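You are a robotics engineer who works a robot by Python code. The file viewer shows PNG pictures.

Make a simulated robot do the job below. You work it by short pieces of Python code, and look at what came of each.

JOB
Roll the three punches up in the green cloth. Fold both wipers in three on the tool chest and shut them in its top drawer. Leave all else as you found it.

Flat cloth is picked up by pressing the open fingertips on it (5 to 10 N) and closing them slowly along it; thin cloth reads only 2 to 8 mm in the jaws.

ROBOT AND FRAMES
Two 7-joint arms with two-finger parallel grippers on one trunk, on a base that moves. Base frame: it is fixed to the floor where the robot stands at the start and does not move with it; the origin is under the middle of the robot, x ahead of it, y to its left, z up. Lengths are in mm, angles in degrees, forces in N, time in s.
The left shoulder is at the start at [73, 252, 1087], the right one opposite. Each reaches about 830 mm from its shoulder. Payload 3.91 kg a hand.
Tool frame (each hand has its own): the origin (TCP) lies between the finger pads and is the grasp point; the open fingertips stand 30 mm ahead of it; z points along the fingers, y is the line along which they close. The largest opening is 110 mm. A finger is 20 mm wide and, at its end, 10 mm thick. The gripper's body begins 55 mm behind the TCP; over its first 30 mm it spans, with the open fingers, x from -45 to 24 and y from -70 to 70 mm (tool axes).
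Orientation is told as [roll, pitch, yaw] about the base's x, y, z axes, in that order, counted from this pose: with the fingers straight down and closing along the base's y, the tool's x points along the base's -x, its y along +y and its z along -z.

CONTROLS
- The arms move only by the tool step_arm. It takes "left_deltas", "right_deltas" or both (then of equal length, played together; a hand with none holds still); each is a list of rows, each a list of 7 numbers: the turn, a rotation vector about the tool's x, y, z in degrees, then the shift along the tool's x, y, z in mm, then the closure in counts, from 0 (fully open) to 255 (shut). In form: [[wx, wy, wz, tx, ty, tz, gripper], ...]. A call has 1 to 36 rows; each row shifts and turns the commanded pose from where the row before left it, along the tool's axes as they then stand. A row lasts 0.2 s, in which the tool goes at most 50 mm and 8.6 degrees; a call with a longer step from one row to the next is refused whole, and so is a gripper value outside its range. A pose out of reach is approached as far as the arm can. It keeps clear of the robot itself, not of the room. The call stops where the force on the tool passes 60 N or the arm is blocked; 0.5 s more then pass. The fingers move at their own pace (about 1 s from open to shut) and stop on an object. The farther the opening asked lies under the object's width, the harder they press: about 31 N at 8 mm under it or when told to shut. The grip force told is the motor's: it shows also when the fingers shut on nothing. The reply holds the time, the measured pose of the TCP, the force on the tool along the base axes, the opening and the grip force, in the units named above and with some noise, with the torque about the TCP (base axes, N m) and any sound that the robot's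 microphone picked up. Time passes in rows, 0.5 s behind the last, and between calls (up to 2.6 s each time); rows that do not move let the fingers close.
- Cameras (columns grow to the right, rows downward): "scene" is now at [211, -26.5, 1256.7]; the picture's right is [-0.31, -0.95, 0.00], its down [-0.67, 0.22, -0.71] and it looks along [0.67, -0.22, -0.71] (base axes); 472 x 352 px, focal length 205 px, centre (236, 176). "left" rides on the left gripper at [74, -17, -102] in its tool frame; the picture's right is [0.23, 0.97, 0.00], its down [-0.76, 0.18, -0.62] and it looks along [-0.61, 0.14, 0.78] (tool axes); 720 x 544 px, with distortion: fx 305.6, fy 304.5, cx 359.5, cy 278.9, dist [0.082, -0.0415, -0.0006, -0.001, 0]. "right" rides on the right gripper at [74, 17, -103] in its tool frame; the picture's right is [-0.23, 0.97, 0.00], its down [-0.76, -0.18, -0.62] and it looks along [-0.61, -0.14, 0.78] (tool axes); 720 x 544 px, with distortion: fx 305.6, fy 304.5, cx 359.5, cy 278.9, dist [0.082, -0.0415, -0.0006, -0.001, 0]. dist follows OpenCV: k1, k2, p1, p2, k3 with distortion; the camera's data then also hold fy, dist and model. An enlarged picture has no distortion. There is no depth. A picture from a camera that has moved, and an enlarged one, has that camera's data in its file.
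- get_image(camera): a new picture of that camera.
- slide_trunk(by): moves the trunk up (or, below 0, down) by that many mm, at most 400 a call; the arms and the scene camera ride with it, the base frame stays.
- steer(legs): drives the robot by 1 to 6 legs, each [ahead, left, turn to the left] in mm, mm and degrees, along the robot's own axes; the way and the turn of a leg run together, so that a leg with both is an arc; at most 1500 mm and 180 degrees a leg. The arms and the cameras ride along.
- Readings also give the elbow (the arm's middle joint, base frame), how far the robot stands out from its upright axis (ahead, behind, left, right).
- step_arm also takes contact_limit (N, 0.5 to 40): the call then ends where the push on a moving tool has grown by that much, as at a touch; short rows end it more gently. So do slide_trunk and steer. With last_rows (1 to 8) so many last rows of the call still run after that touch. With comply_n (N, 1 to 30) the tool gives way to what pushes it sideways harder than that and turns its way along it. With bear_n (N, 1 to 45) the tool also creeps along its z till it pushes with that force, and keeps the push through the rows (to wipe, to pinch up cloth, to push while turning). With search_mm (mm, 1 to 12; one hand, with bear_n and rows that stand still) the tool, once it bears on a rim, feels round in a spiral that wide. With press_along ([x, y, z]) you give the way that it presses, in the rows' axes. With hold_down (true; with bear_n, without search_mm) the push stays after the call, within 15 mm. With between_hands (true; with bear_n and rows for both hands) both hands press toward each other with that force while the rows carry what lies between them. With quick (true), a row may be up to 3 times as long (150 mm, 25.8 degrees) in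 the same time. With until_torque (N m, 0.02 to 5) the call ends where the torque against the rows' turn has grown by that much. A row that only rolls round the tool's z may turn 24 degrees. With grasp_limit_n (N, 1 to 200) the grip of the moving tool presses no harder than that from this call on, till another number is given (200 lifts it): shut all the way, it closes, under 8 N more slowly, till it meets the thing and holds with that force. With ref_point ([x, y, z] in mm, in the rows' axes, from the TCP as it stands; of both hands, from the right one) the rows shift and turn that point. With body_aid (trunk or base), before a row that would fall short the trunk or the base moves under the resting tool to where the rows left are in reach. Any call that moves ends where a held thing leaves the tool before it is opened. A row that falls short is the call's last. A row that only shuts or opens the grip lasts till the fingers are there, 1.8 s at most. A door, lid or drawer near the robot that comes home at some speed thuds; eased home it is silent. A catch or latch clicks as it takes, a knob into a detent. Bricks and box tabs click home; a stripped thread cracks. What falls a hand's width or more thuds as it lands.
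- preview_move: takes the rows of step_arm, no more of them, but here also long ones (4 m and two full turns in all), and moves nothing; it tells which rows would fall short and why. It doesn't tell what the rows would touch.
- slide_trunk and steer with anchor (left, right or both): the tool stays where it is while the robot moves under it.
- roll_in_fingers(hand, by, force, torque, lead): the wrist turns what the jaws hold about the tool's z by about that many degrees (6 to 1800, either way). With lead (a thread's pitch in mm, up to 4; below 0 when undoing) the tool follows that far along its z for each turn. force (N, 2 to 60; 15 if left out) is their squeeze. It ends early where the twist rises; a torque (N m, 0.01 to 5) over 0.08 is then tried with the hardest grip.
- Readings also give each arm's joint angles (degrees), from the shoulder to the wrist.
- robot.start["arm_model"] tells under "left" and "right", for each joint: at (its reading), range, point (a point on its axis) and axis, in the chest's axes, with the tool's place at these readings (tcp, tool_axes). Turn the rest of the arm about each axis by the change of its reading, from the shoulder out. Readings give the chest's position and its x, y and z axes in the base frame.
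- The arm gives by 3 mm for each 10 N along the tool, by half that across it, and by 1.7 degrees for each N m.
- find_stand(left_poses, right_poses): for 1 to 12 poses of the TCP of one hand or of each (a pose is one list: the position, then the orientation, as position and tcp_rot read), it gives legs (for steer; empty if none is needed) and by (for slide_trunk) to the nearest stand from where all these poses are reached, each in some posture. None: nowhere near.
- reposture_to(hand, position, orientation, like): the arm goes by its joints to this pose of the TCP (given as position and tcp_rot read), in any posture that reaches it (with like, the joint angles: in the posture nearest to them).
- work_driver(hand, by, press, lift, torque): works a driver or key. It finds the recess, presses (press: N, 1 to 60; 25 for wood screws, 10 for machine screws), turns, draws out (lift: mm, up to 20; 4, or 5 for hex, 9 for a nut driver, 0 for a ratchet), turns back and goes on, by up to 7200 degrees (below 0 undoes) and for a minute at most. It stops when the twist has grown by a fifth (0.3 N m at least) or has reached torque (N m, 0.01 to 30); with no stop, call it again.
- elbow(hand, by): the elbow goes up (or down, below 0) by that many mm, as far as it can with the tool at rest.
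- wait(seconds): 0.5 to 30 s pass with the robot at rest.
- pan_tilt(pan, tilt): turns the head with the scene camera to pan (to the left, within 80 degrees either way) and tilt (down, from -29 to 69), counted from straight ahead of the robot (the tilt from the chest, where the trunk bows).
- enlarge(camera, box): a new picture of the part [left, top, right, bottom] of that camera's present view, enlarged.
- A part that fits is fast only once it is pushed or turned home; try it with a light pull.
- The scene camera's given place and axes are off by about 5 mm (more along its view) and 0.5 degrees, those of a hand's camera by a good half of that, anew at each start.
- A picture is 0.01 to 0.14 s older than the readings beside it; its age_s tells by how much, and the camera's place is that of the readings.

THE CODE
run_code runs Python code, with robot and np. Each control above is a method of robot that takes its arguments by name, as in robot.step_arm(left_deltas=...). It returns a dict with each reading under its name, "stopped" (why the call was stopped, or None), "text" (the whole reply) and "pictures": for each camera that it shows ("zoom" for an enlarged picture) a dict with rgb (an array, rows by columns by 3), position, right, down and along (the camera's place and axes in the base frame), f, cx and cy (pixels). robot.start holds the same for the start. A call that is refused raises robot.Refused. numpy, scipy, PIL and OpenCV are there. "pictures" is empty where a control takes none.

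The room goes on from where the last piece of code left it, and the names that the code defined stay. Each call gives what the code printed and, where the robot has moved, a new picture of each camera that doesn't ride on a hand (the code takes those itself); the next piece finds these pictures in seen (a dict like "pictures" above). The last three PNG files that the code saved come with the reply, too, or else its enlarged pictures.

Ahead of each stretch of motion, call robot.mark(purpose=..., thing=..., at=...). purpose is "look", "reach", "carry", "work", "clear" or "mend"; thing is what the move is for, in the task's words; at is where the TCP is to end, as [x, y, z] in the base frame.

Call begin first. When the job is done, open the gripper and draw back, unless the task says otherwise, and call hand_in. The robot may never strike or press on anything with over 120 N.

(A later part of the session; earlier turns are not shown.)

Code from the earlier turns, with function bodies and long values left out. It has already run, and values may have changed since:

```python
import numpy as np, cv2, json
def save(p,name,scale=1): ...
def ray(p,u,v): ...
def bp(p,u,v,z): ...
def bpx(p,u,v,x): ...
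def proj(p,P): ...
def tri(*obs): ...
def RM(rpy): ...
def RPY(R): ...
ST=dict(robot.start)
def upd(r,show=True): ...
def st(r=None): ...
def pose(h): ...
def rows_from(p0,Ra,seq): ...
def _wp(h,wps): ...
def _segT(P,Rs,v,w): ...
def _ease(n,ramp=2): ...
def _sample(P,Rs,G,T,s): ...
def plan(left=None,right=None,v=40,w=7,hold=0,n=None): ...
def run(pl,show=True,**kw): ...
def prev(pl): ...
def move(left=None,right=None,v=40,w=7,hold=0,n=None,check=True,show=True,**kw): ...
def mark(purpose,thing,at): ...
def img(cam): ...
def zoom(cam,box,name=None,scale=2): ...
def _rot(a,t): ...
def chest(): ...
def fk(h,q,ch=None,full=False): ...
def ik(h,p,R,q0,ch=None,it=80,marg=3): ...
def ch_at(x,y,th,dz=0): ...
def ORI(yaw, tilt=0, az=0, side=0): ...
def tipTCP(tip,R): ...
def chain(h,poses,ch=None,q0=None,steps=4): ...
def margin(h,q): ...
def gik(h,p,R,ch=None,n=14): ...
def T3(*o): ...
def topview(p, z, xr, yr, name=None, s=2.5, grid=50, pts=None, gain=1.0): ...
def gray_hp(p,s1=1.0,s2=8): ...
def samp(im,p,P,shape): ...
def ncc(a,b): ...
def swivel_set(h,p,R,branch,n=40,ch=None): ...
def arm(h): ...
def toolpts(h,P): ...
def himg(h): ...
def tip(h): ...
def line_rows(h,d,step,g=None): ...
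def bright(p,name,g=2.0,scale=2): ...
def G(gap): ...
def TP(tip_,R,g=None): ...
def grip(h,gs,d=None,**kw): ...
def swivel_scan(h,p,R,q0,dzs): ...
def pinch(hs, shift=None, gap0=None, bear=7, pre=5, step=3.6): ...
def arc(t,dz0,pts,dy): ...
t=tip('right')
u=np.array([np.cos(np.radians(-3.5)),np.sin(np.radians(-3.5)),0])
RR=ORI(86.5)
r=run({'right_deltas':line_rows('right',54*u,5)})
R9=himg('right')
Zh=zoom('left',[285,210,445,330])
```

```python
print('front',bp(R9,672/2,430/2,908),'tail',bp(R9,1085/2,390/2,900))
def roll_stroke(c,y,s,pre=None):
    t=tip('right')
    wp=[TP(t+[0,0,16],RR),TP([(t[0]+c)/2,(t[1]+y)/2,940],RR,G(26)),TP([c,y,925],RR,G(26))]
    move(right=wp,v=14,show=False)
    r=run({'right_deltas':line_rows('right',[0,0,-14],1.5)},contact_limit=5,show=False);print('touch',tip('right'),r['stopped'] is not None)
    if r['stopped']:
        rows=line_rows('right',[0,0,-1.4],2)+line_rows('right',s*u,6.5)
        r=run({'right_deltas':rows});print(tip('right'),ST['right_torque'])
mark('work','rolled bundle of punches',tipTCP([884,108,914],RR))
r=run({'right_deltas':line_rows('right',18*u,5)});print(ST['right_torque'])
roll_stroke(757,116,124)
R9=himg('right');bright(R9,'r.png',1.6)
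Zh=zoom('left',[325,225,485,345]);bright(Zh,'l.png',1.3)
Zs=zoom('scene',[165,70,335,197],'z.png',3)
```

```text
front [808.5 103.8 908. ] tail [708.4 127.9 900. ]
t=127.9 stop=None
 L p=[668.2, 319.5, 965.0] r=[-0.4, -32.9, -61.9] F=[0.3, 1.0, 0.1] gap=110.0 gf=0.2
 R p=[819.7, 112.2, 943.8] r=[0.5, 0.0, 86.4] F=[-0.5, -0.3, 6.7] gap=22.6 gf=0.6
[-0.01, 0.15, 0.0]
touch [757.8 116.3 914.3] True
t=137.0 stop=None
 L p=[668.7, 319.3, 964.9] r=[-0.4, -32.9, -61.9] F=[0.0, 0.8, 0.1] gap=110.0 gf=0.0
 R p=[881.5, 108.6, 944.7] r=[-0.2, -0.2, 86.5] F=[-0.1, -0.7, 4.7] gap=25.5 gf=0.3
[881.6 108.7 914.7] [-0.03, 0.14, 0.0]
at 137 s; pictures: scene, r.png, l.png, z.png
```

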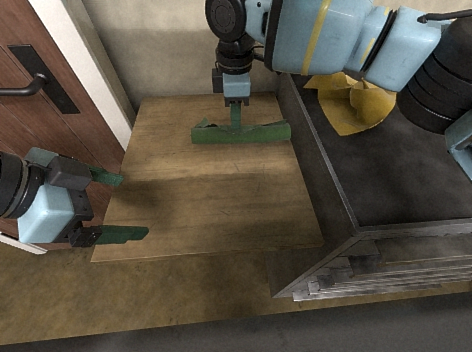

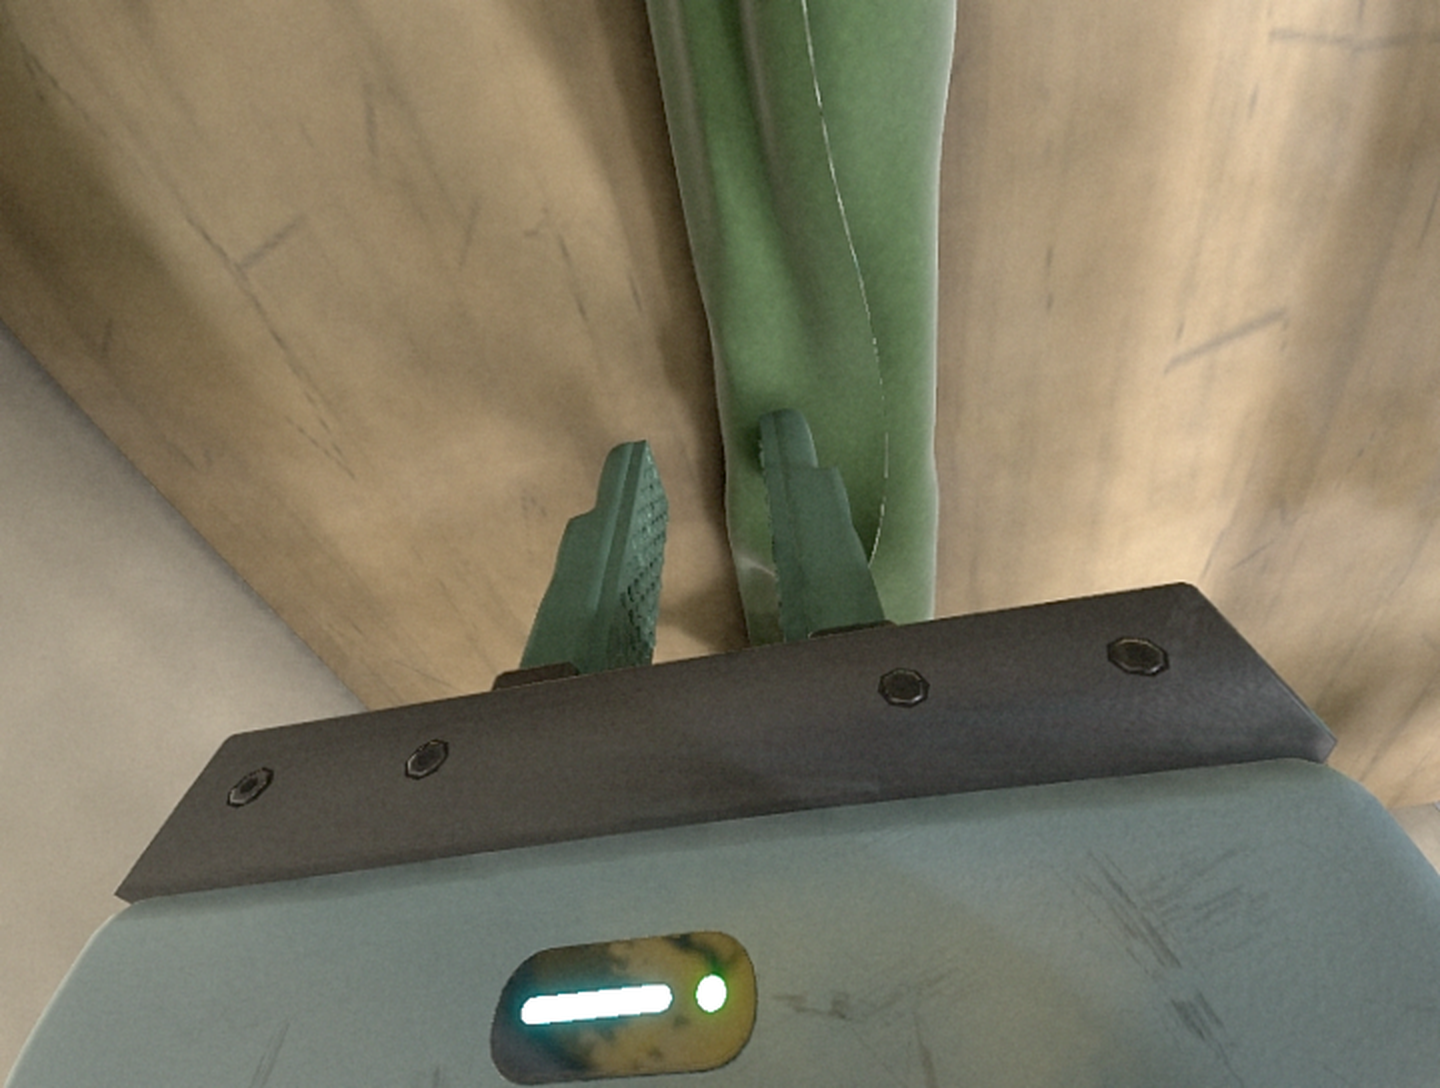

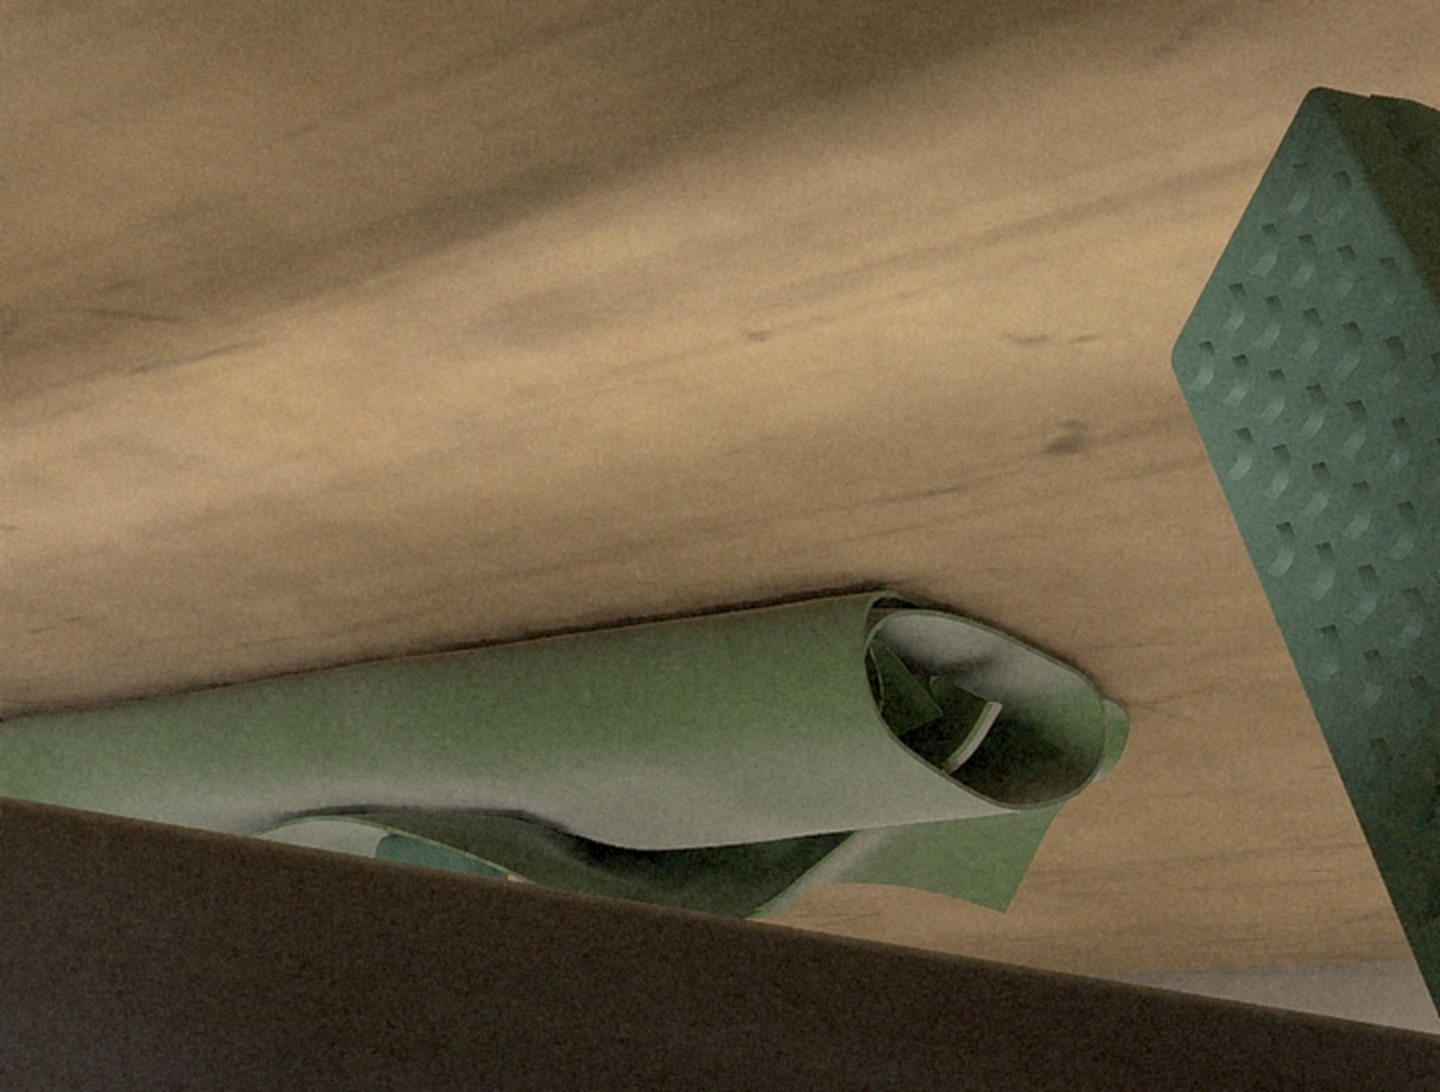

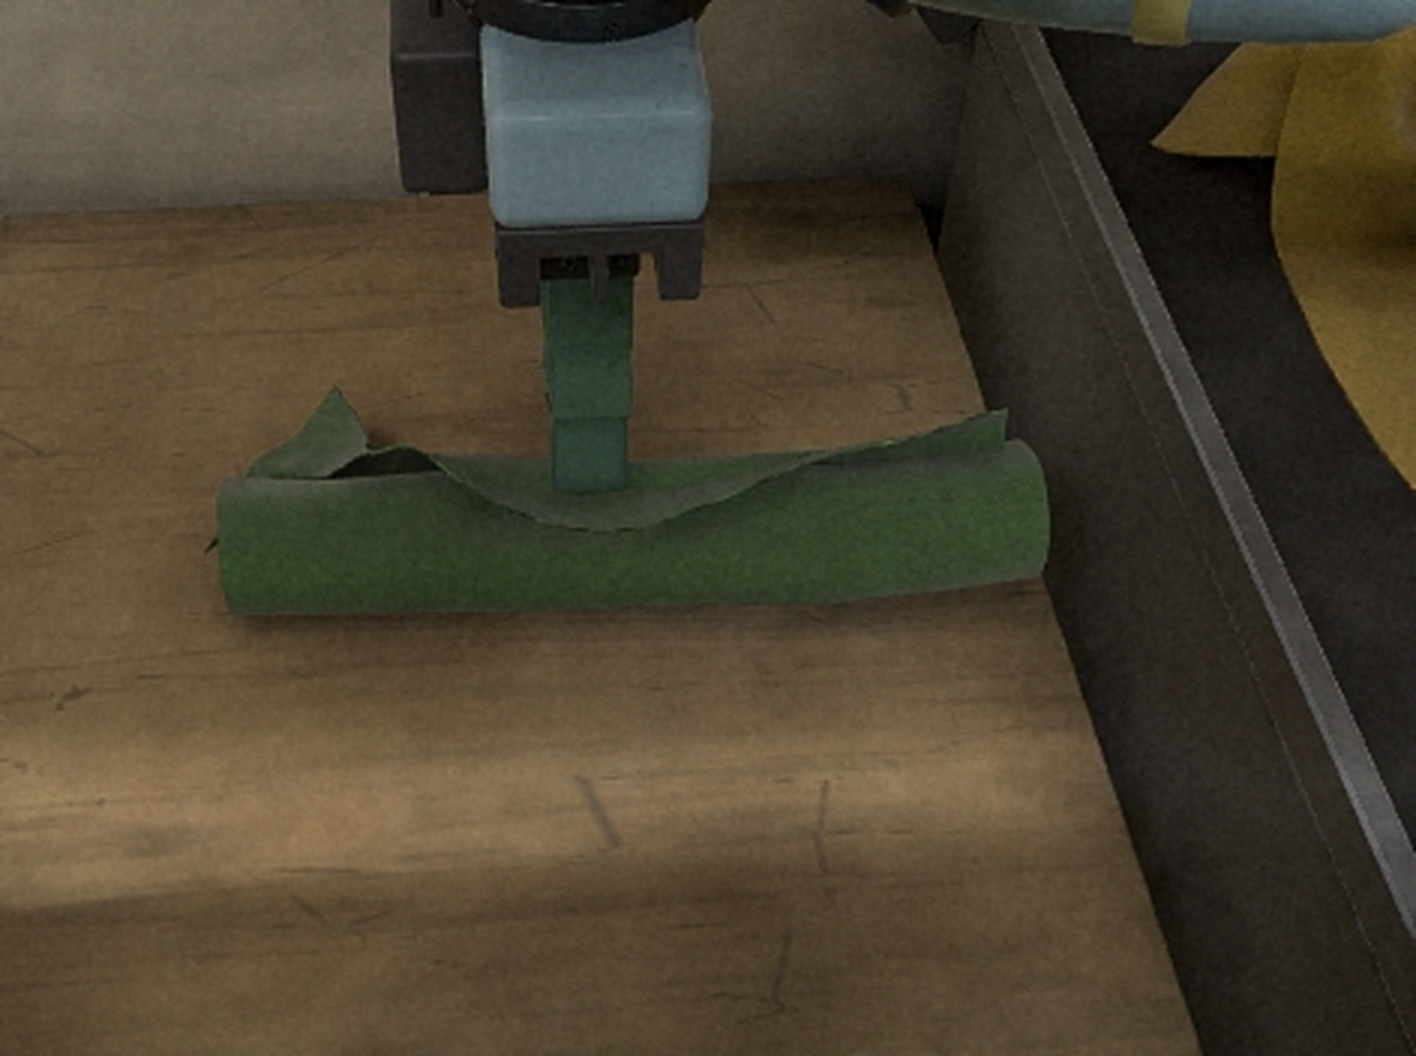

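```python
print('front',bp(R9,720/2,410/2,908),'rear',bp(R9,938/2,390/2,908),'end',bp(R9,884/2,400/2,915))
mark('work','rolled bundle of punches',tipTCP([928,106,914],RR))
roll_stroke(824,112,106)
arm('right')
R9=himg('right');bright(R9,'r.png',1.6)
Zs=zoom('scene',[175,60,315,165],'z.png',3)
```

```text
front [875.6  97.4 908. ] rear [825.  107.5 908. ] end [838.4 102.7 915. ]
touch [824.3 112.4 915.3] True
t=145.7 stop=None
 L p=[668.6, 319.2, 965.0] r=[-0.4, -32.9, -61.9] F=[0.3, 0.9, -0.3] gap=110.0 gf=0.2
 R p=[928.0, 106.0, 944.7] r=[-0.1, 0.2, 86.6] F=[-0.4, -0.6, 4.2] gap=25.5 gf=0.6
[928.  105.9 914.7] [-0.04, 0.08, 0.0]
right [124.8, 0.5, -89.6, 44.2, 92.4, -93.5, -45.2] elbow [678.1, -72.9, 1115.0] wrist [ 927.6  107.  1134.3] chest [338.2, 166.6, 1099.6]
at 146 s; pictures: scene, r.png, z.png
```

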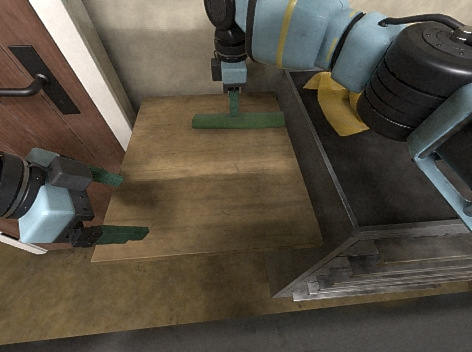

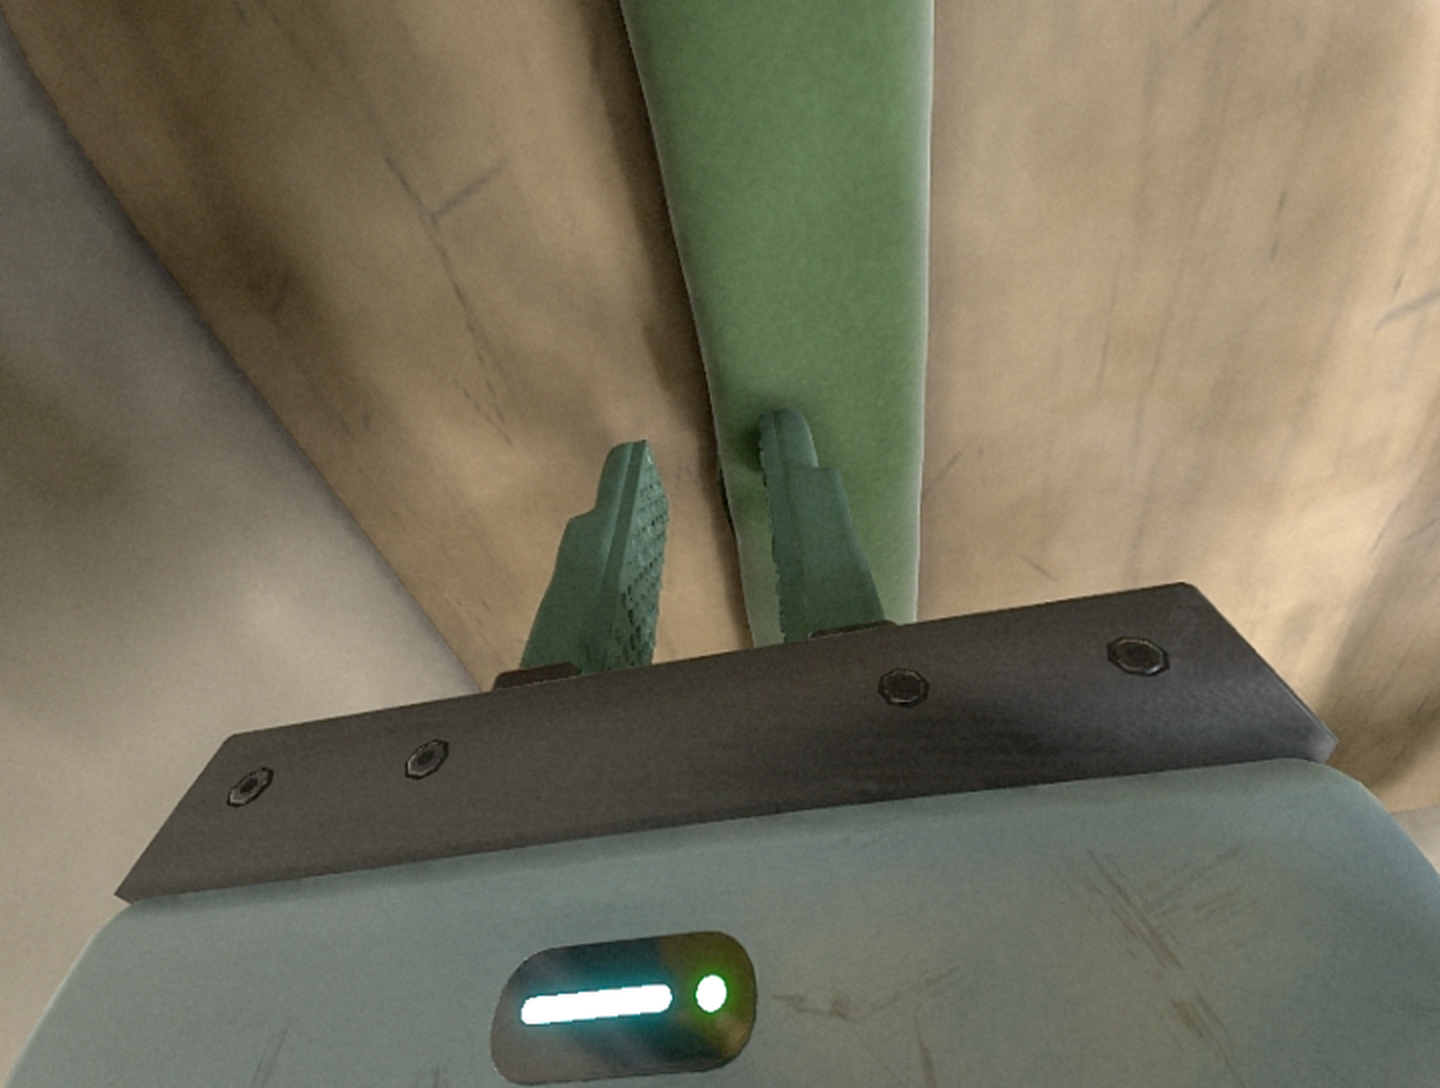

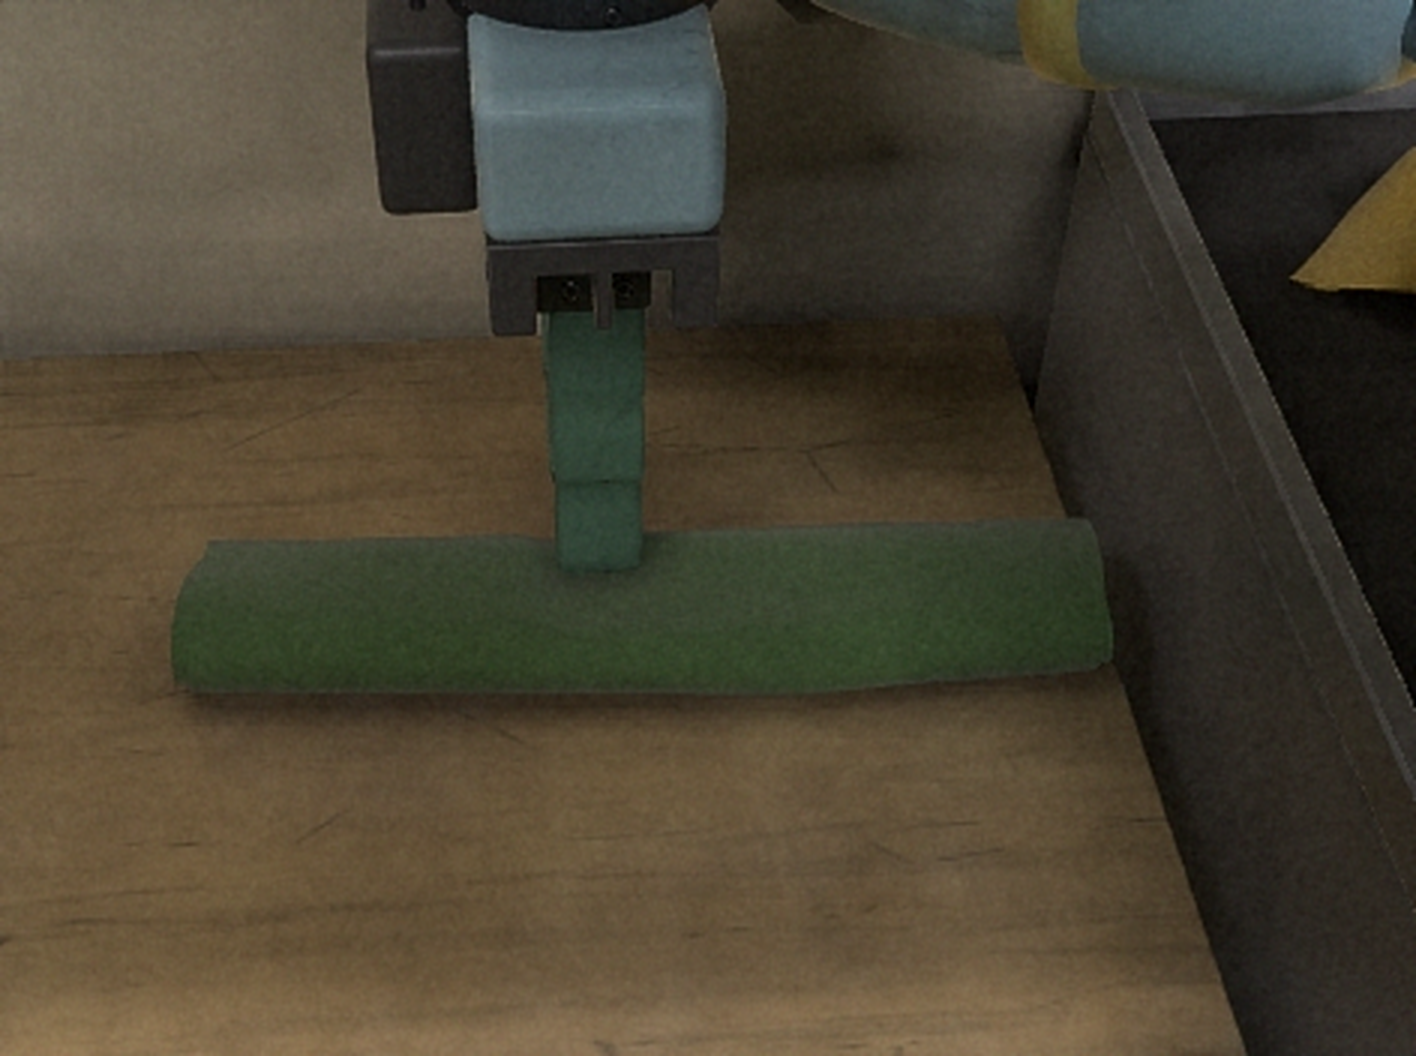

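```python
r=run({'right_deltas':line_rows('right',12*u,4)},show=False)
t=tip('right')
mark('clear','rolled bundle of punches',tipTCP([800,60,1060],RR))
r=move(right=[TP(t+[0,0,18],RR),TP([900,100,985],ORI(84,8),G(40))],v=20)
R9=himg('right');bright(R9,'r.png',1.6)
Zs=zoom('scene',[175,60,315,165],'z.png',3)
Zh=zoom('left',[370,250,490,340]);bright(Zh,'l.png',1.5)
```

```text
t=148.5 stop=None
 L p=[669.0, 319.4, 964.7] r=[-0.4, -32.9, -61.9] F=[0.1, 0.7, -0.2] gap=110.0 gf=0.0
 R p=[896.3, 98.7, 1013.8] r=[-7.8, -1.1, 84.3] F=[0.2, -0.3, -0.2] gap=39.8 gf=0.1
at 148 s; pictures: scene, r.png, z.png, l.png
```

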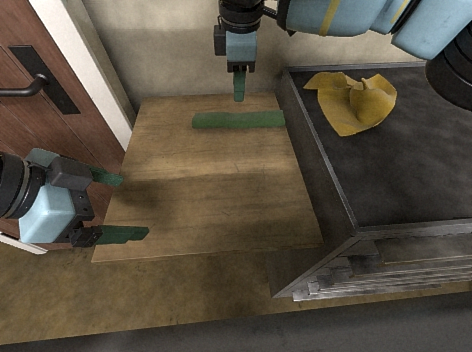

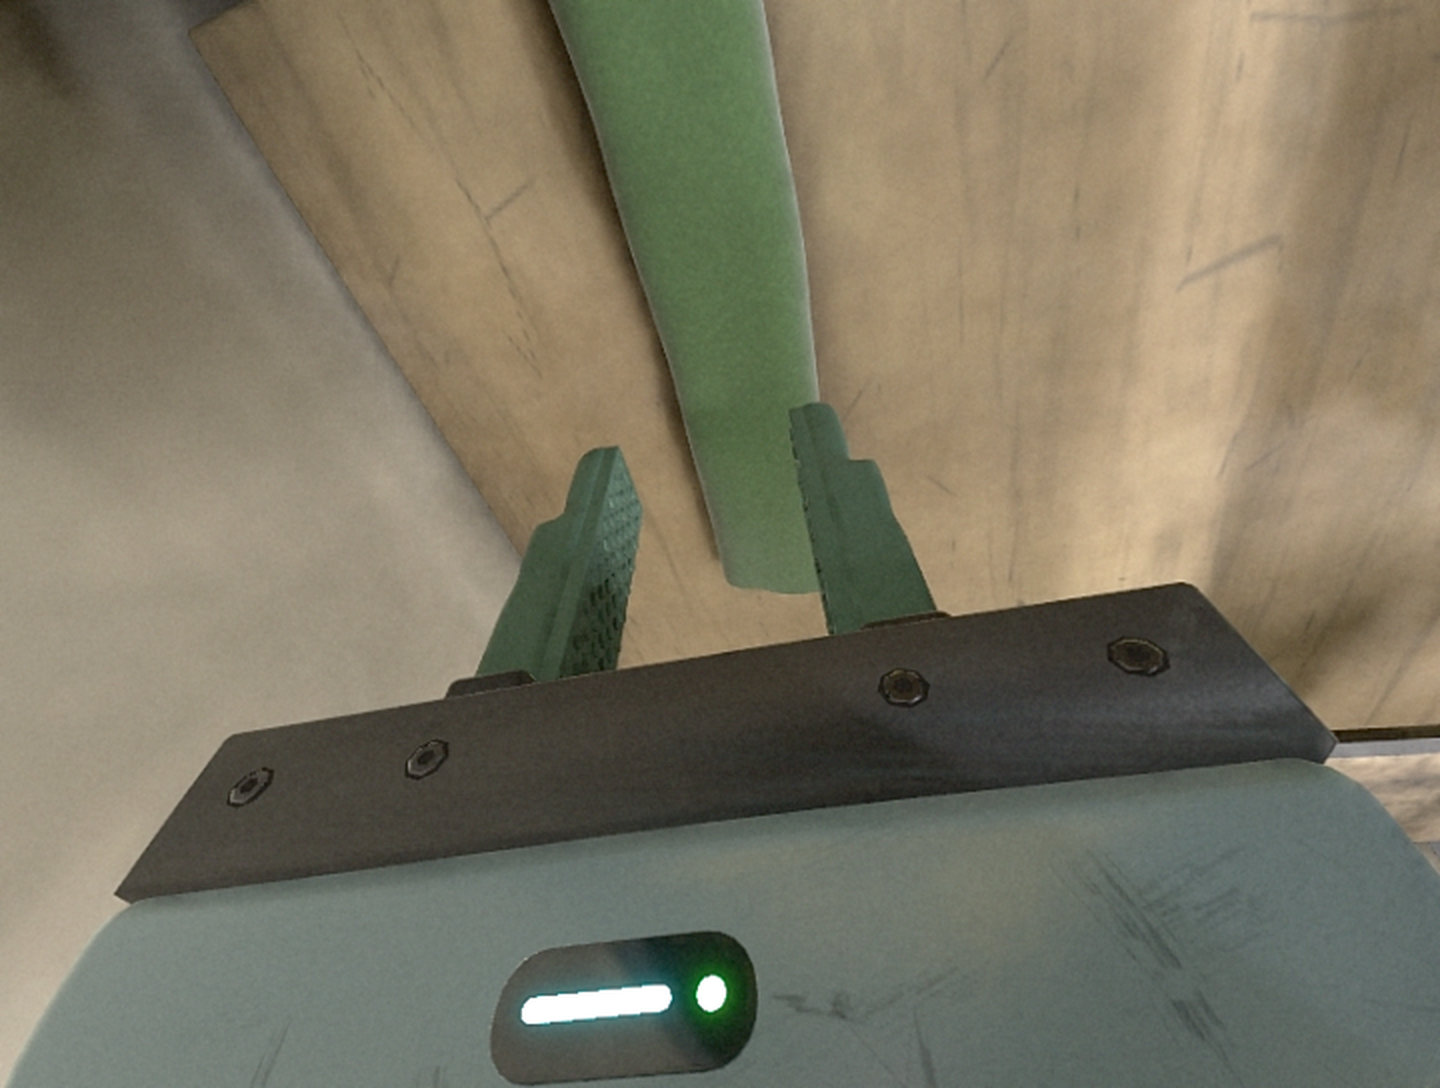

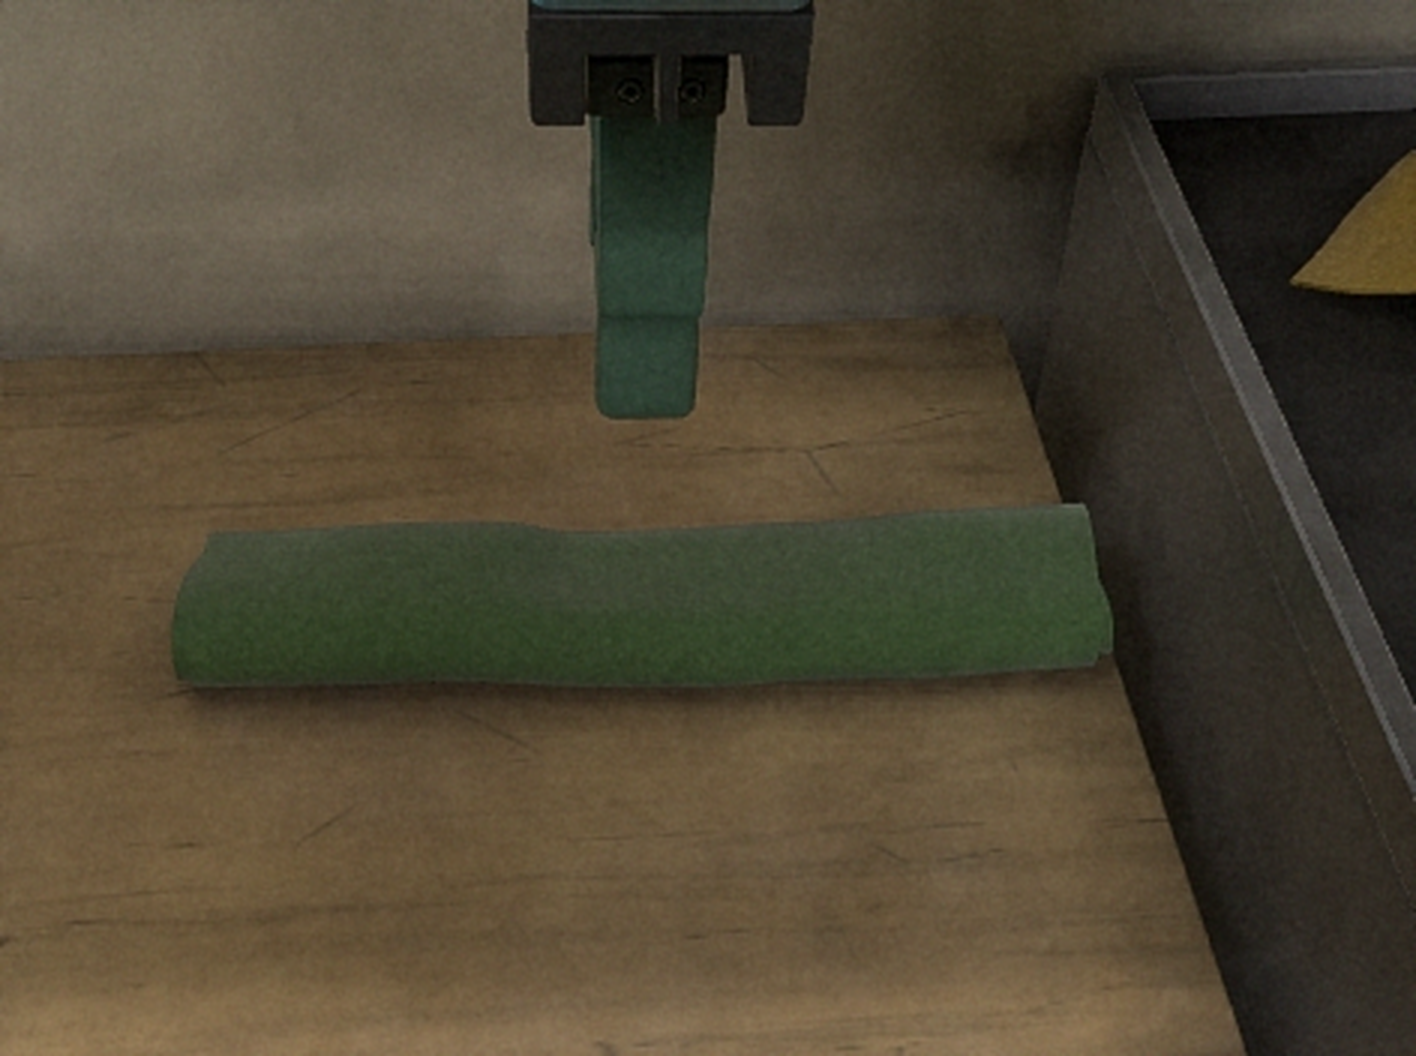

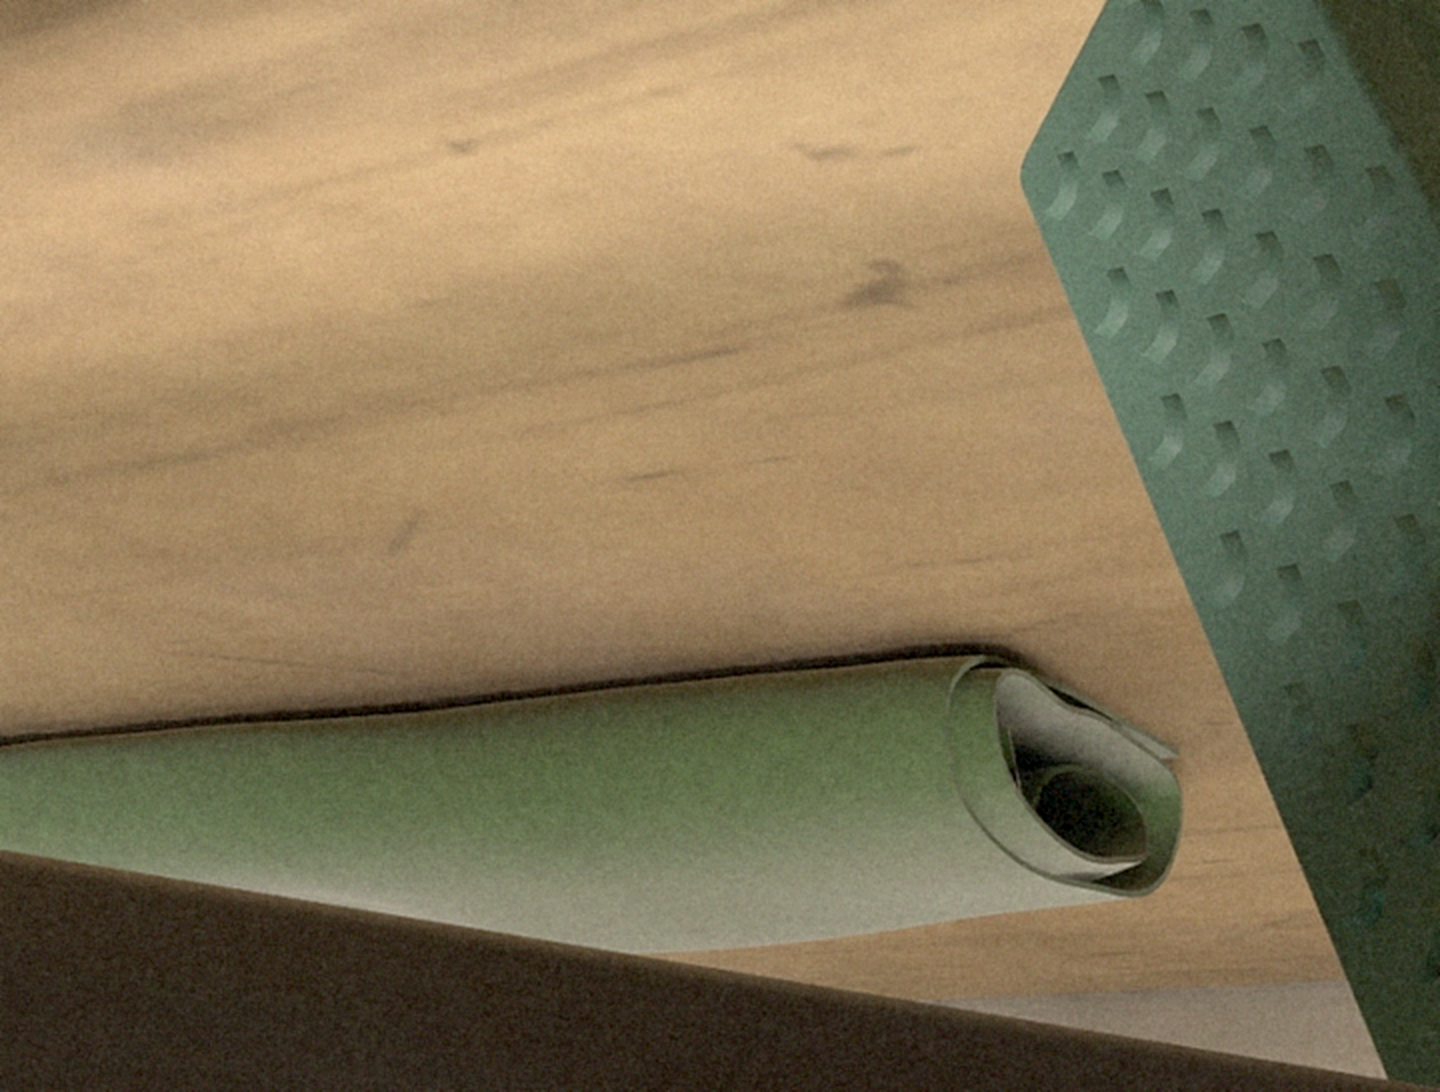

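```python
Y1=zoom('scene',[295,55,410,141],'z.png',3)
for by in (0,):
    print(robot.find_stand(left_poses=[[950,-100,1000,0,0,0],[620,-150,1000,0,0,0],[750,-200,1330,0,-45,0]],right_poses=[[930,-620,1000,0,0,0],[620,-550,1000,0,0,0],[750,-500,1330,0,-45,0]])['text'])
print(ST['trunk travel left (down, up)'])
```

```text
legs: None
by: None
[-354.0, 161.0]
at 148 s; pictures: scene, z.png
```

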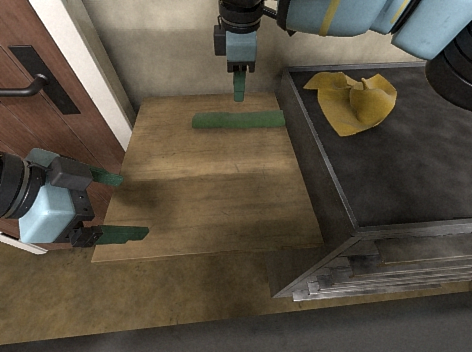

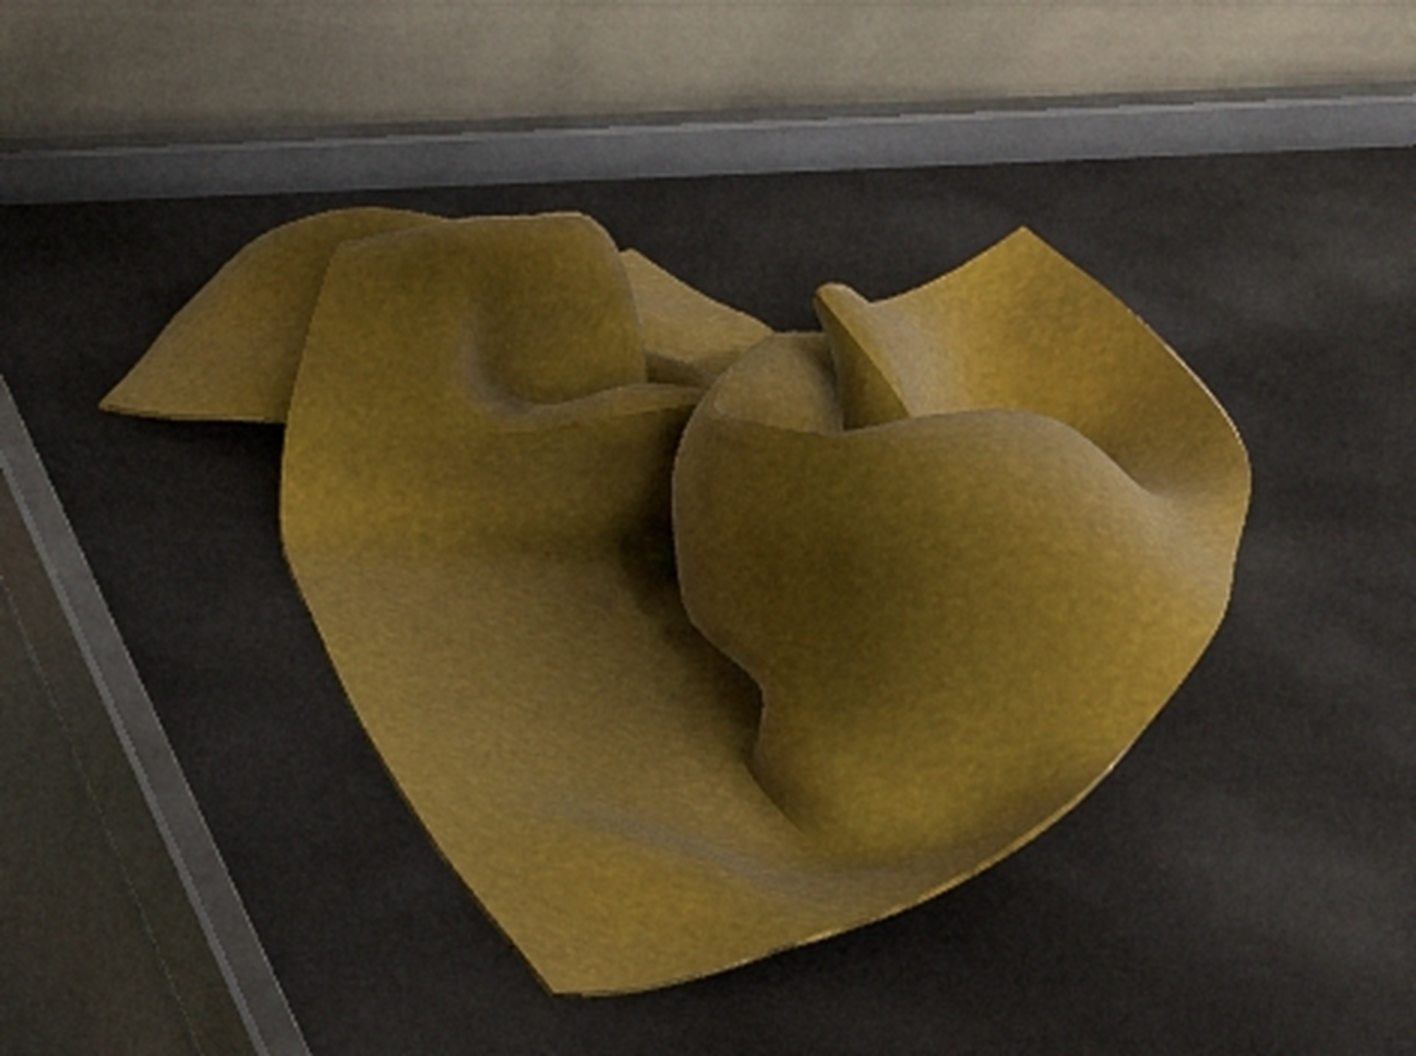

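```python
mark('reach','wipers',[720,-110,1240])
r=move(right=[([820,30,1080],ORI(70,12),G(50)),([720,-130,1105],ORI(40,20),G(50))],left=[([680,380,1010],ORI(-35,25,-35),G(60)),([690,440,1040],ORI(-10,15,-10),G(50))],v=35)
r=upd(robot.slide_trunk(by=140))
print(ST['chest position'],ST['chest axes'],ST['stands out'],ST['trunk travel left (down, up)'],ST['head pan, tilt']);arm('left');arm('right')
S5=img('scene');print(S5['position'],S5['along']*100)
```

```text
t=151.8 stop=None
 L p=[690.8, 439.2, 1039.3] r=[0.0, -15.0, -10.1] F=[0.3, 0.7, -0.2] gap=51.5 gf=0.0
 R p=[720.7, -129.3, 1105.0] r=[-13.2, -15.2, 41.9] F=[0.1, -0.2, 0.0] gap=49.7 gf=0.1
t=154.1 stop=None
 L p=[691.1, 440.3, 1177.9] r=[-0.2, -15.0, -10.1] F=[0.4, 0.6, 0.0] gap=51.5 gf=0.1
 R p=[721.3, -129.7, 1243.0] r=[-13.1, -15.3, 41.5] F=[0.3, 0.2, 0.4] gap=49.7 gf=0.0
[285.7, 168.9, 1244.4] [[0.9757, -0.0418, -0.2151], [0.0428, 0.9991, 0.0], [0.2149, -0.0092, 0.9766]] [490.0, 280.0, 610.0, 580.0] [-494.0, 21.0] [-4.9, 53.9]
left [88.1, 59.7, -48.6, 124.9, -91.9, 109.0, -127.6] elbow [514.0, 687.8, 1213.0] wrist [ 643.   449.5 1361.2] chest [285.7, 168.9, 1244.4]
right [101.7, 52.4, -55.2, 112.2, 85.3, -110.5, 13.1] elbow [505.9, -342.0, 1255.1] wrist [ 656.3 -129.7 1421.5] chest [285.7, 168.9, 1244.4]
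[ 398.5  157.5 1409.8] [ 58.4  -7.6 -80.8]
at 154 s; pictures: scene
```

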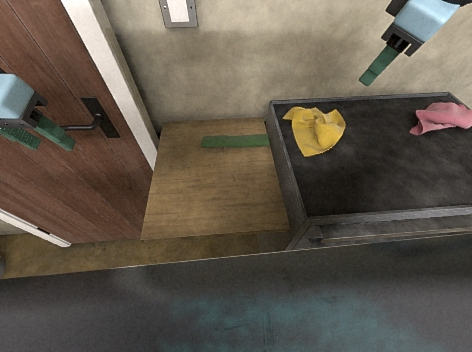

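```python
Y2=zoom('scene',[275,95,365,162],'y2.png',3)
P2=zoom('scene',[392,85,472,145],'p2.png',3)
mark('reach','yellow wiper',[740,20,1178])
r=upd(robot.steer(legs=[[62,-418,-0.4]]))
print(ST['robot x, y, heading'],ST['chest position'])
S6=img('scene');save(S6,'s.png',3)
```

```text
t=158.5 stop=None
 L p=[734.2, 12.4, 1179.8] r=[-0.2, -15.2, -10.6] F=[0.3, 0.6, -0.3] gap=51.5 gf=0.1
 R p=[758.4, -557.2, 1245.2] r=[-13.3, -15.4, 41.0] F=[-0.1, -0.1, -0.1] gap=49.7 gf=0.2
[325.1, -253.0, -2.9] [326.2, -254.4, 1244.5]
at 158 s; pictures: scene, y2.png, p2.png, s.png
```

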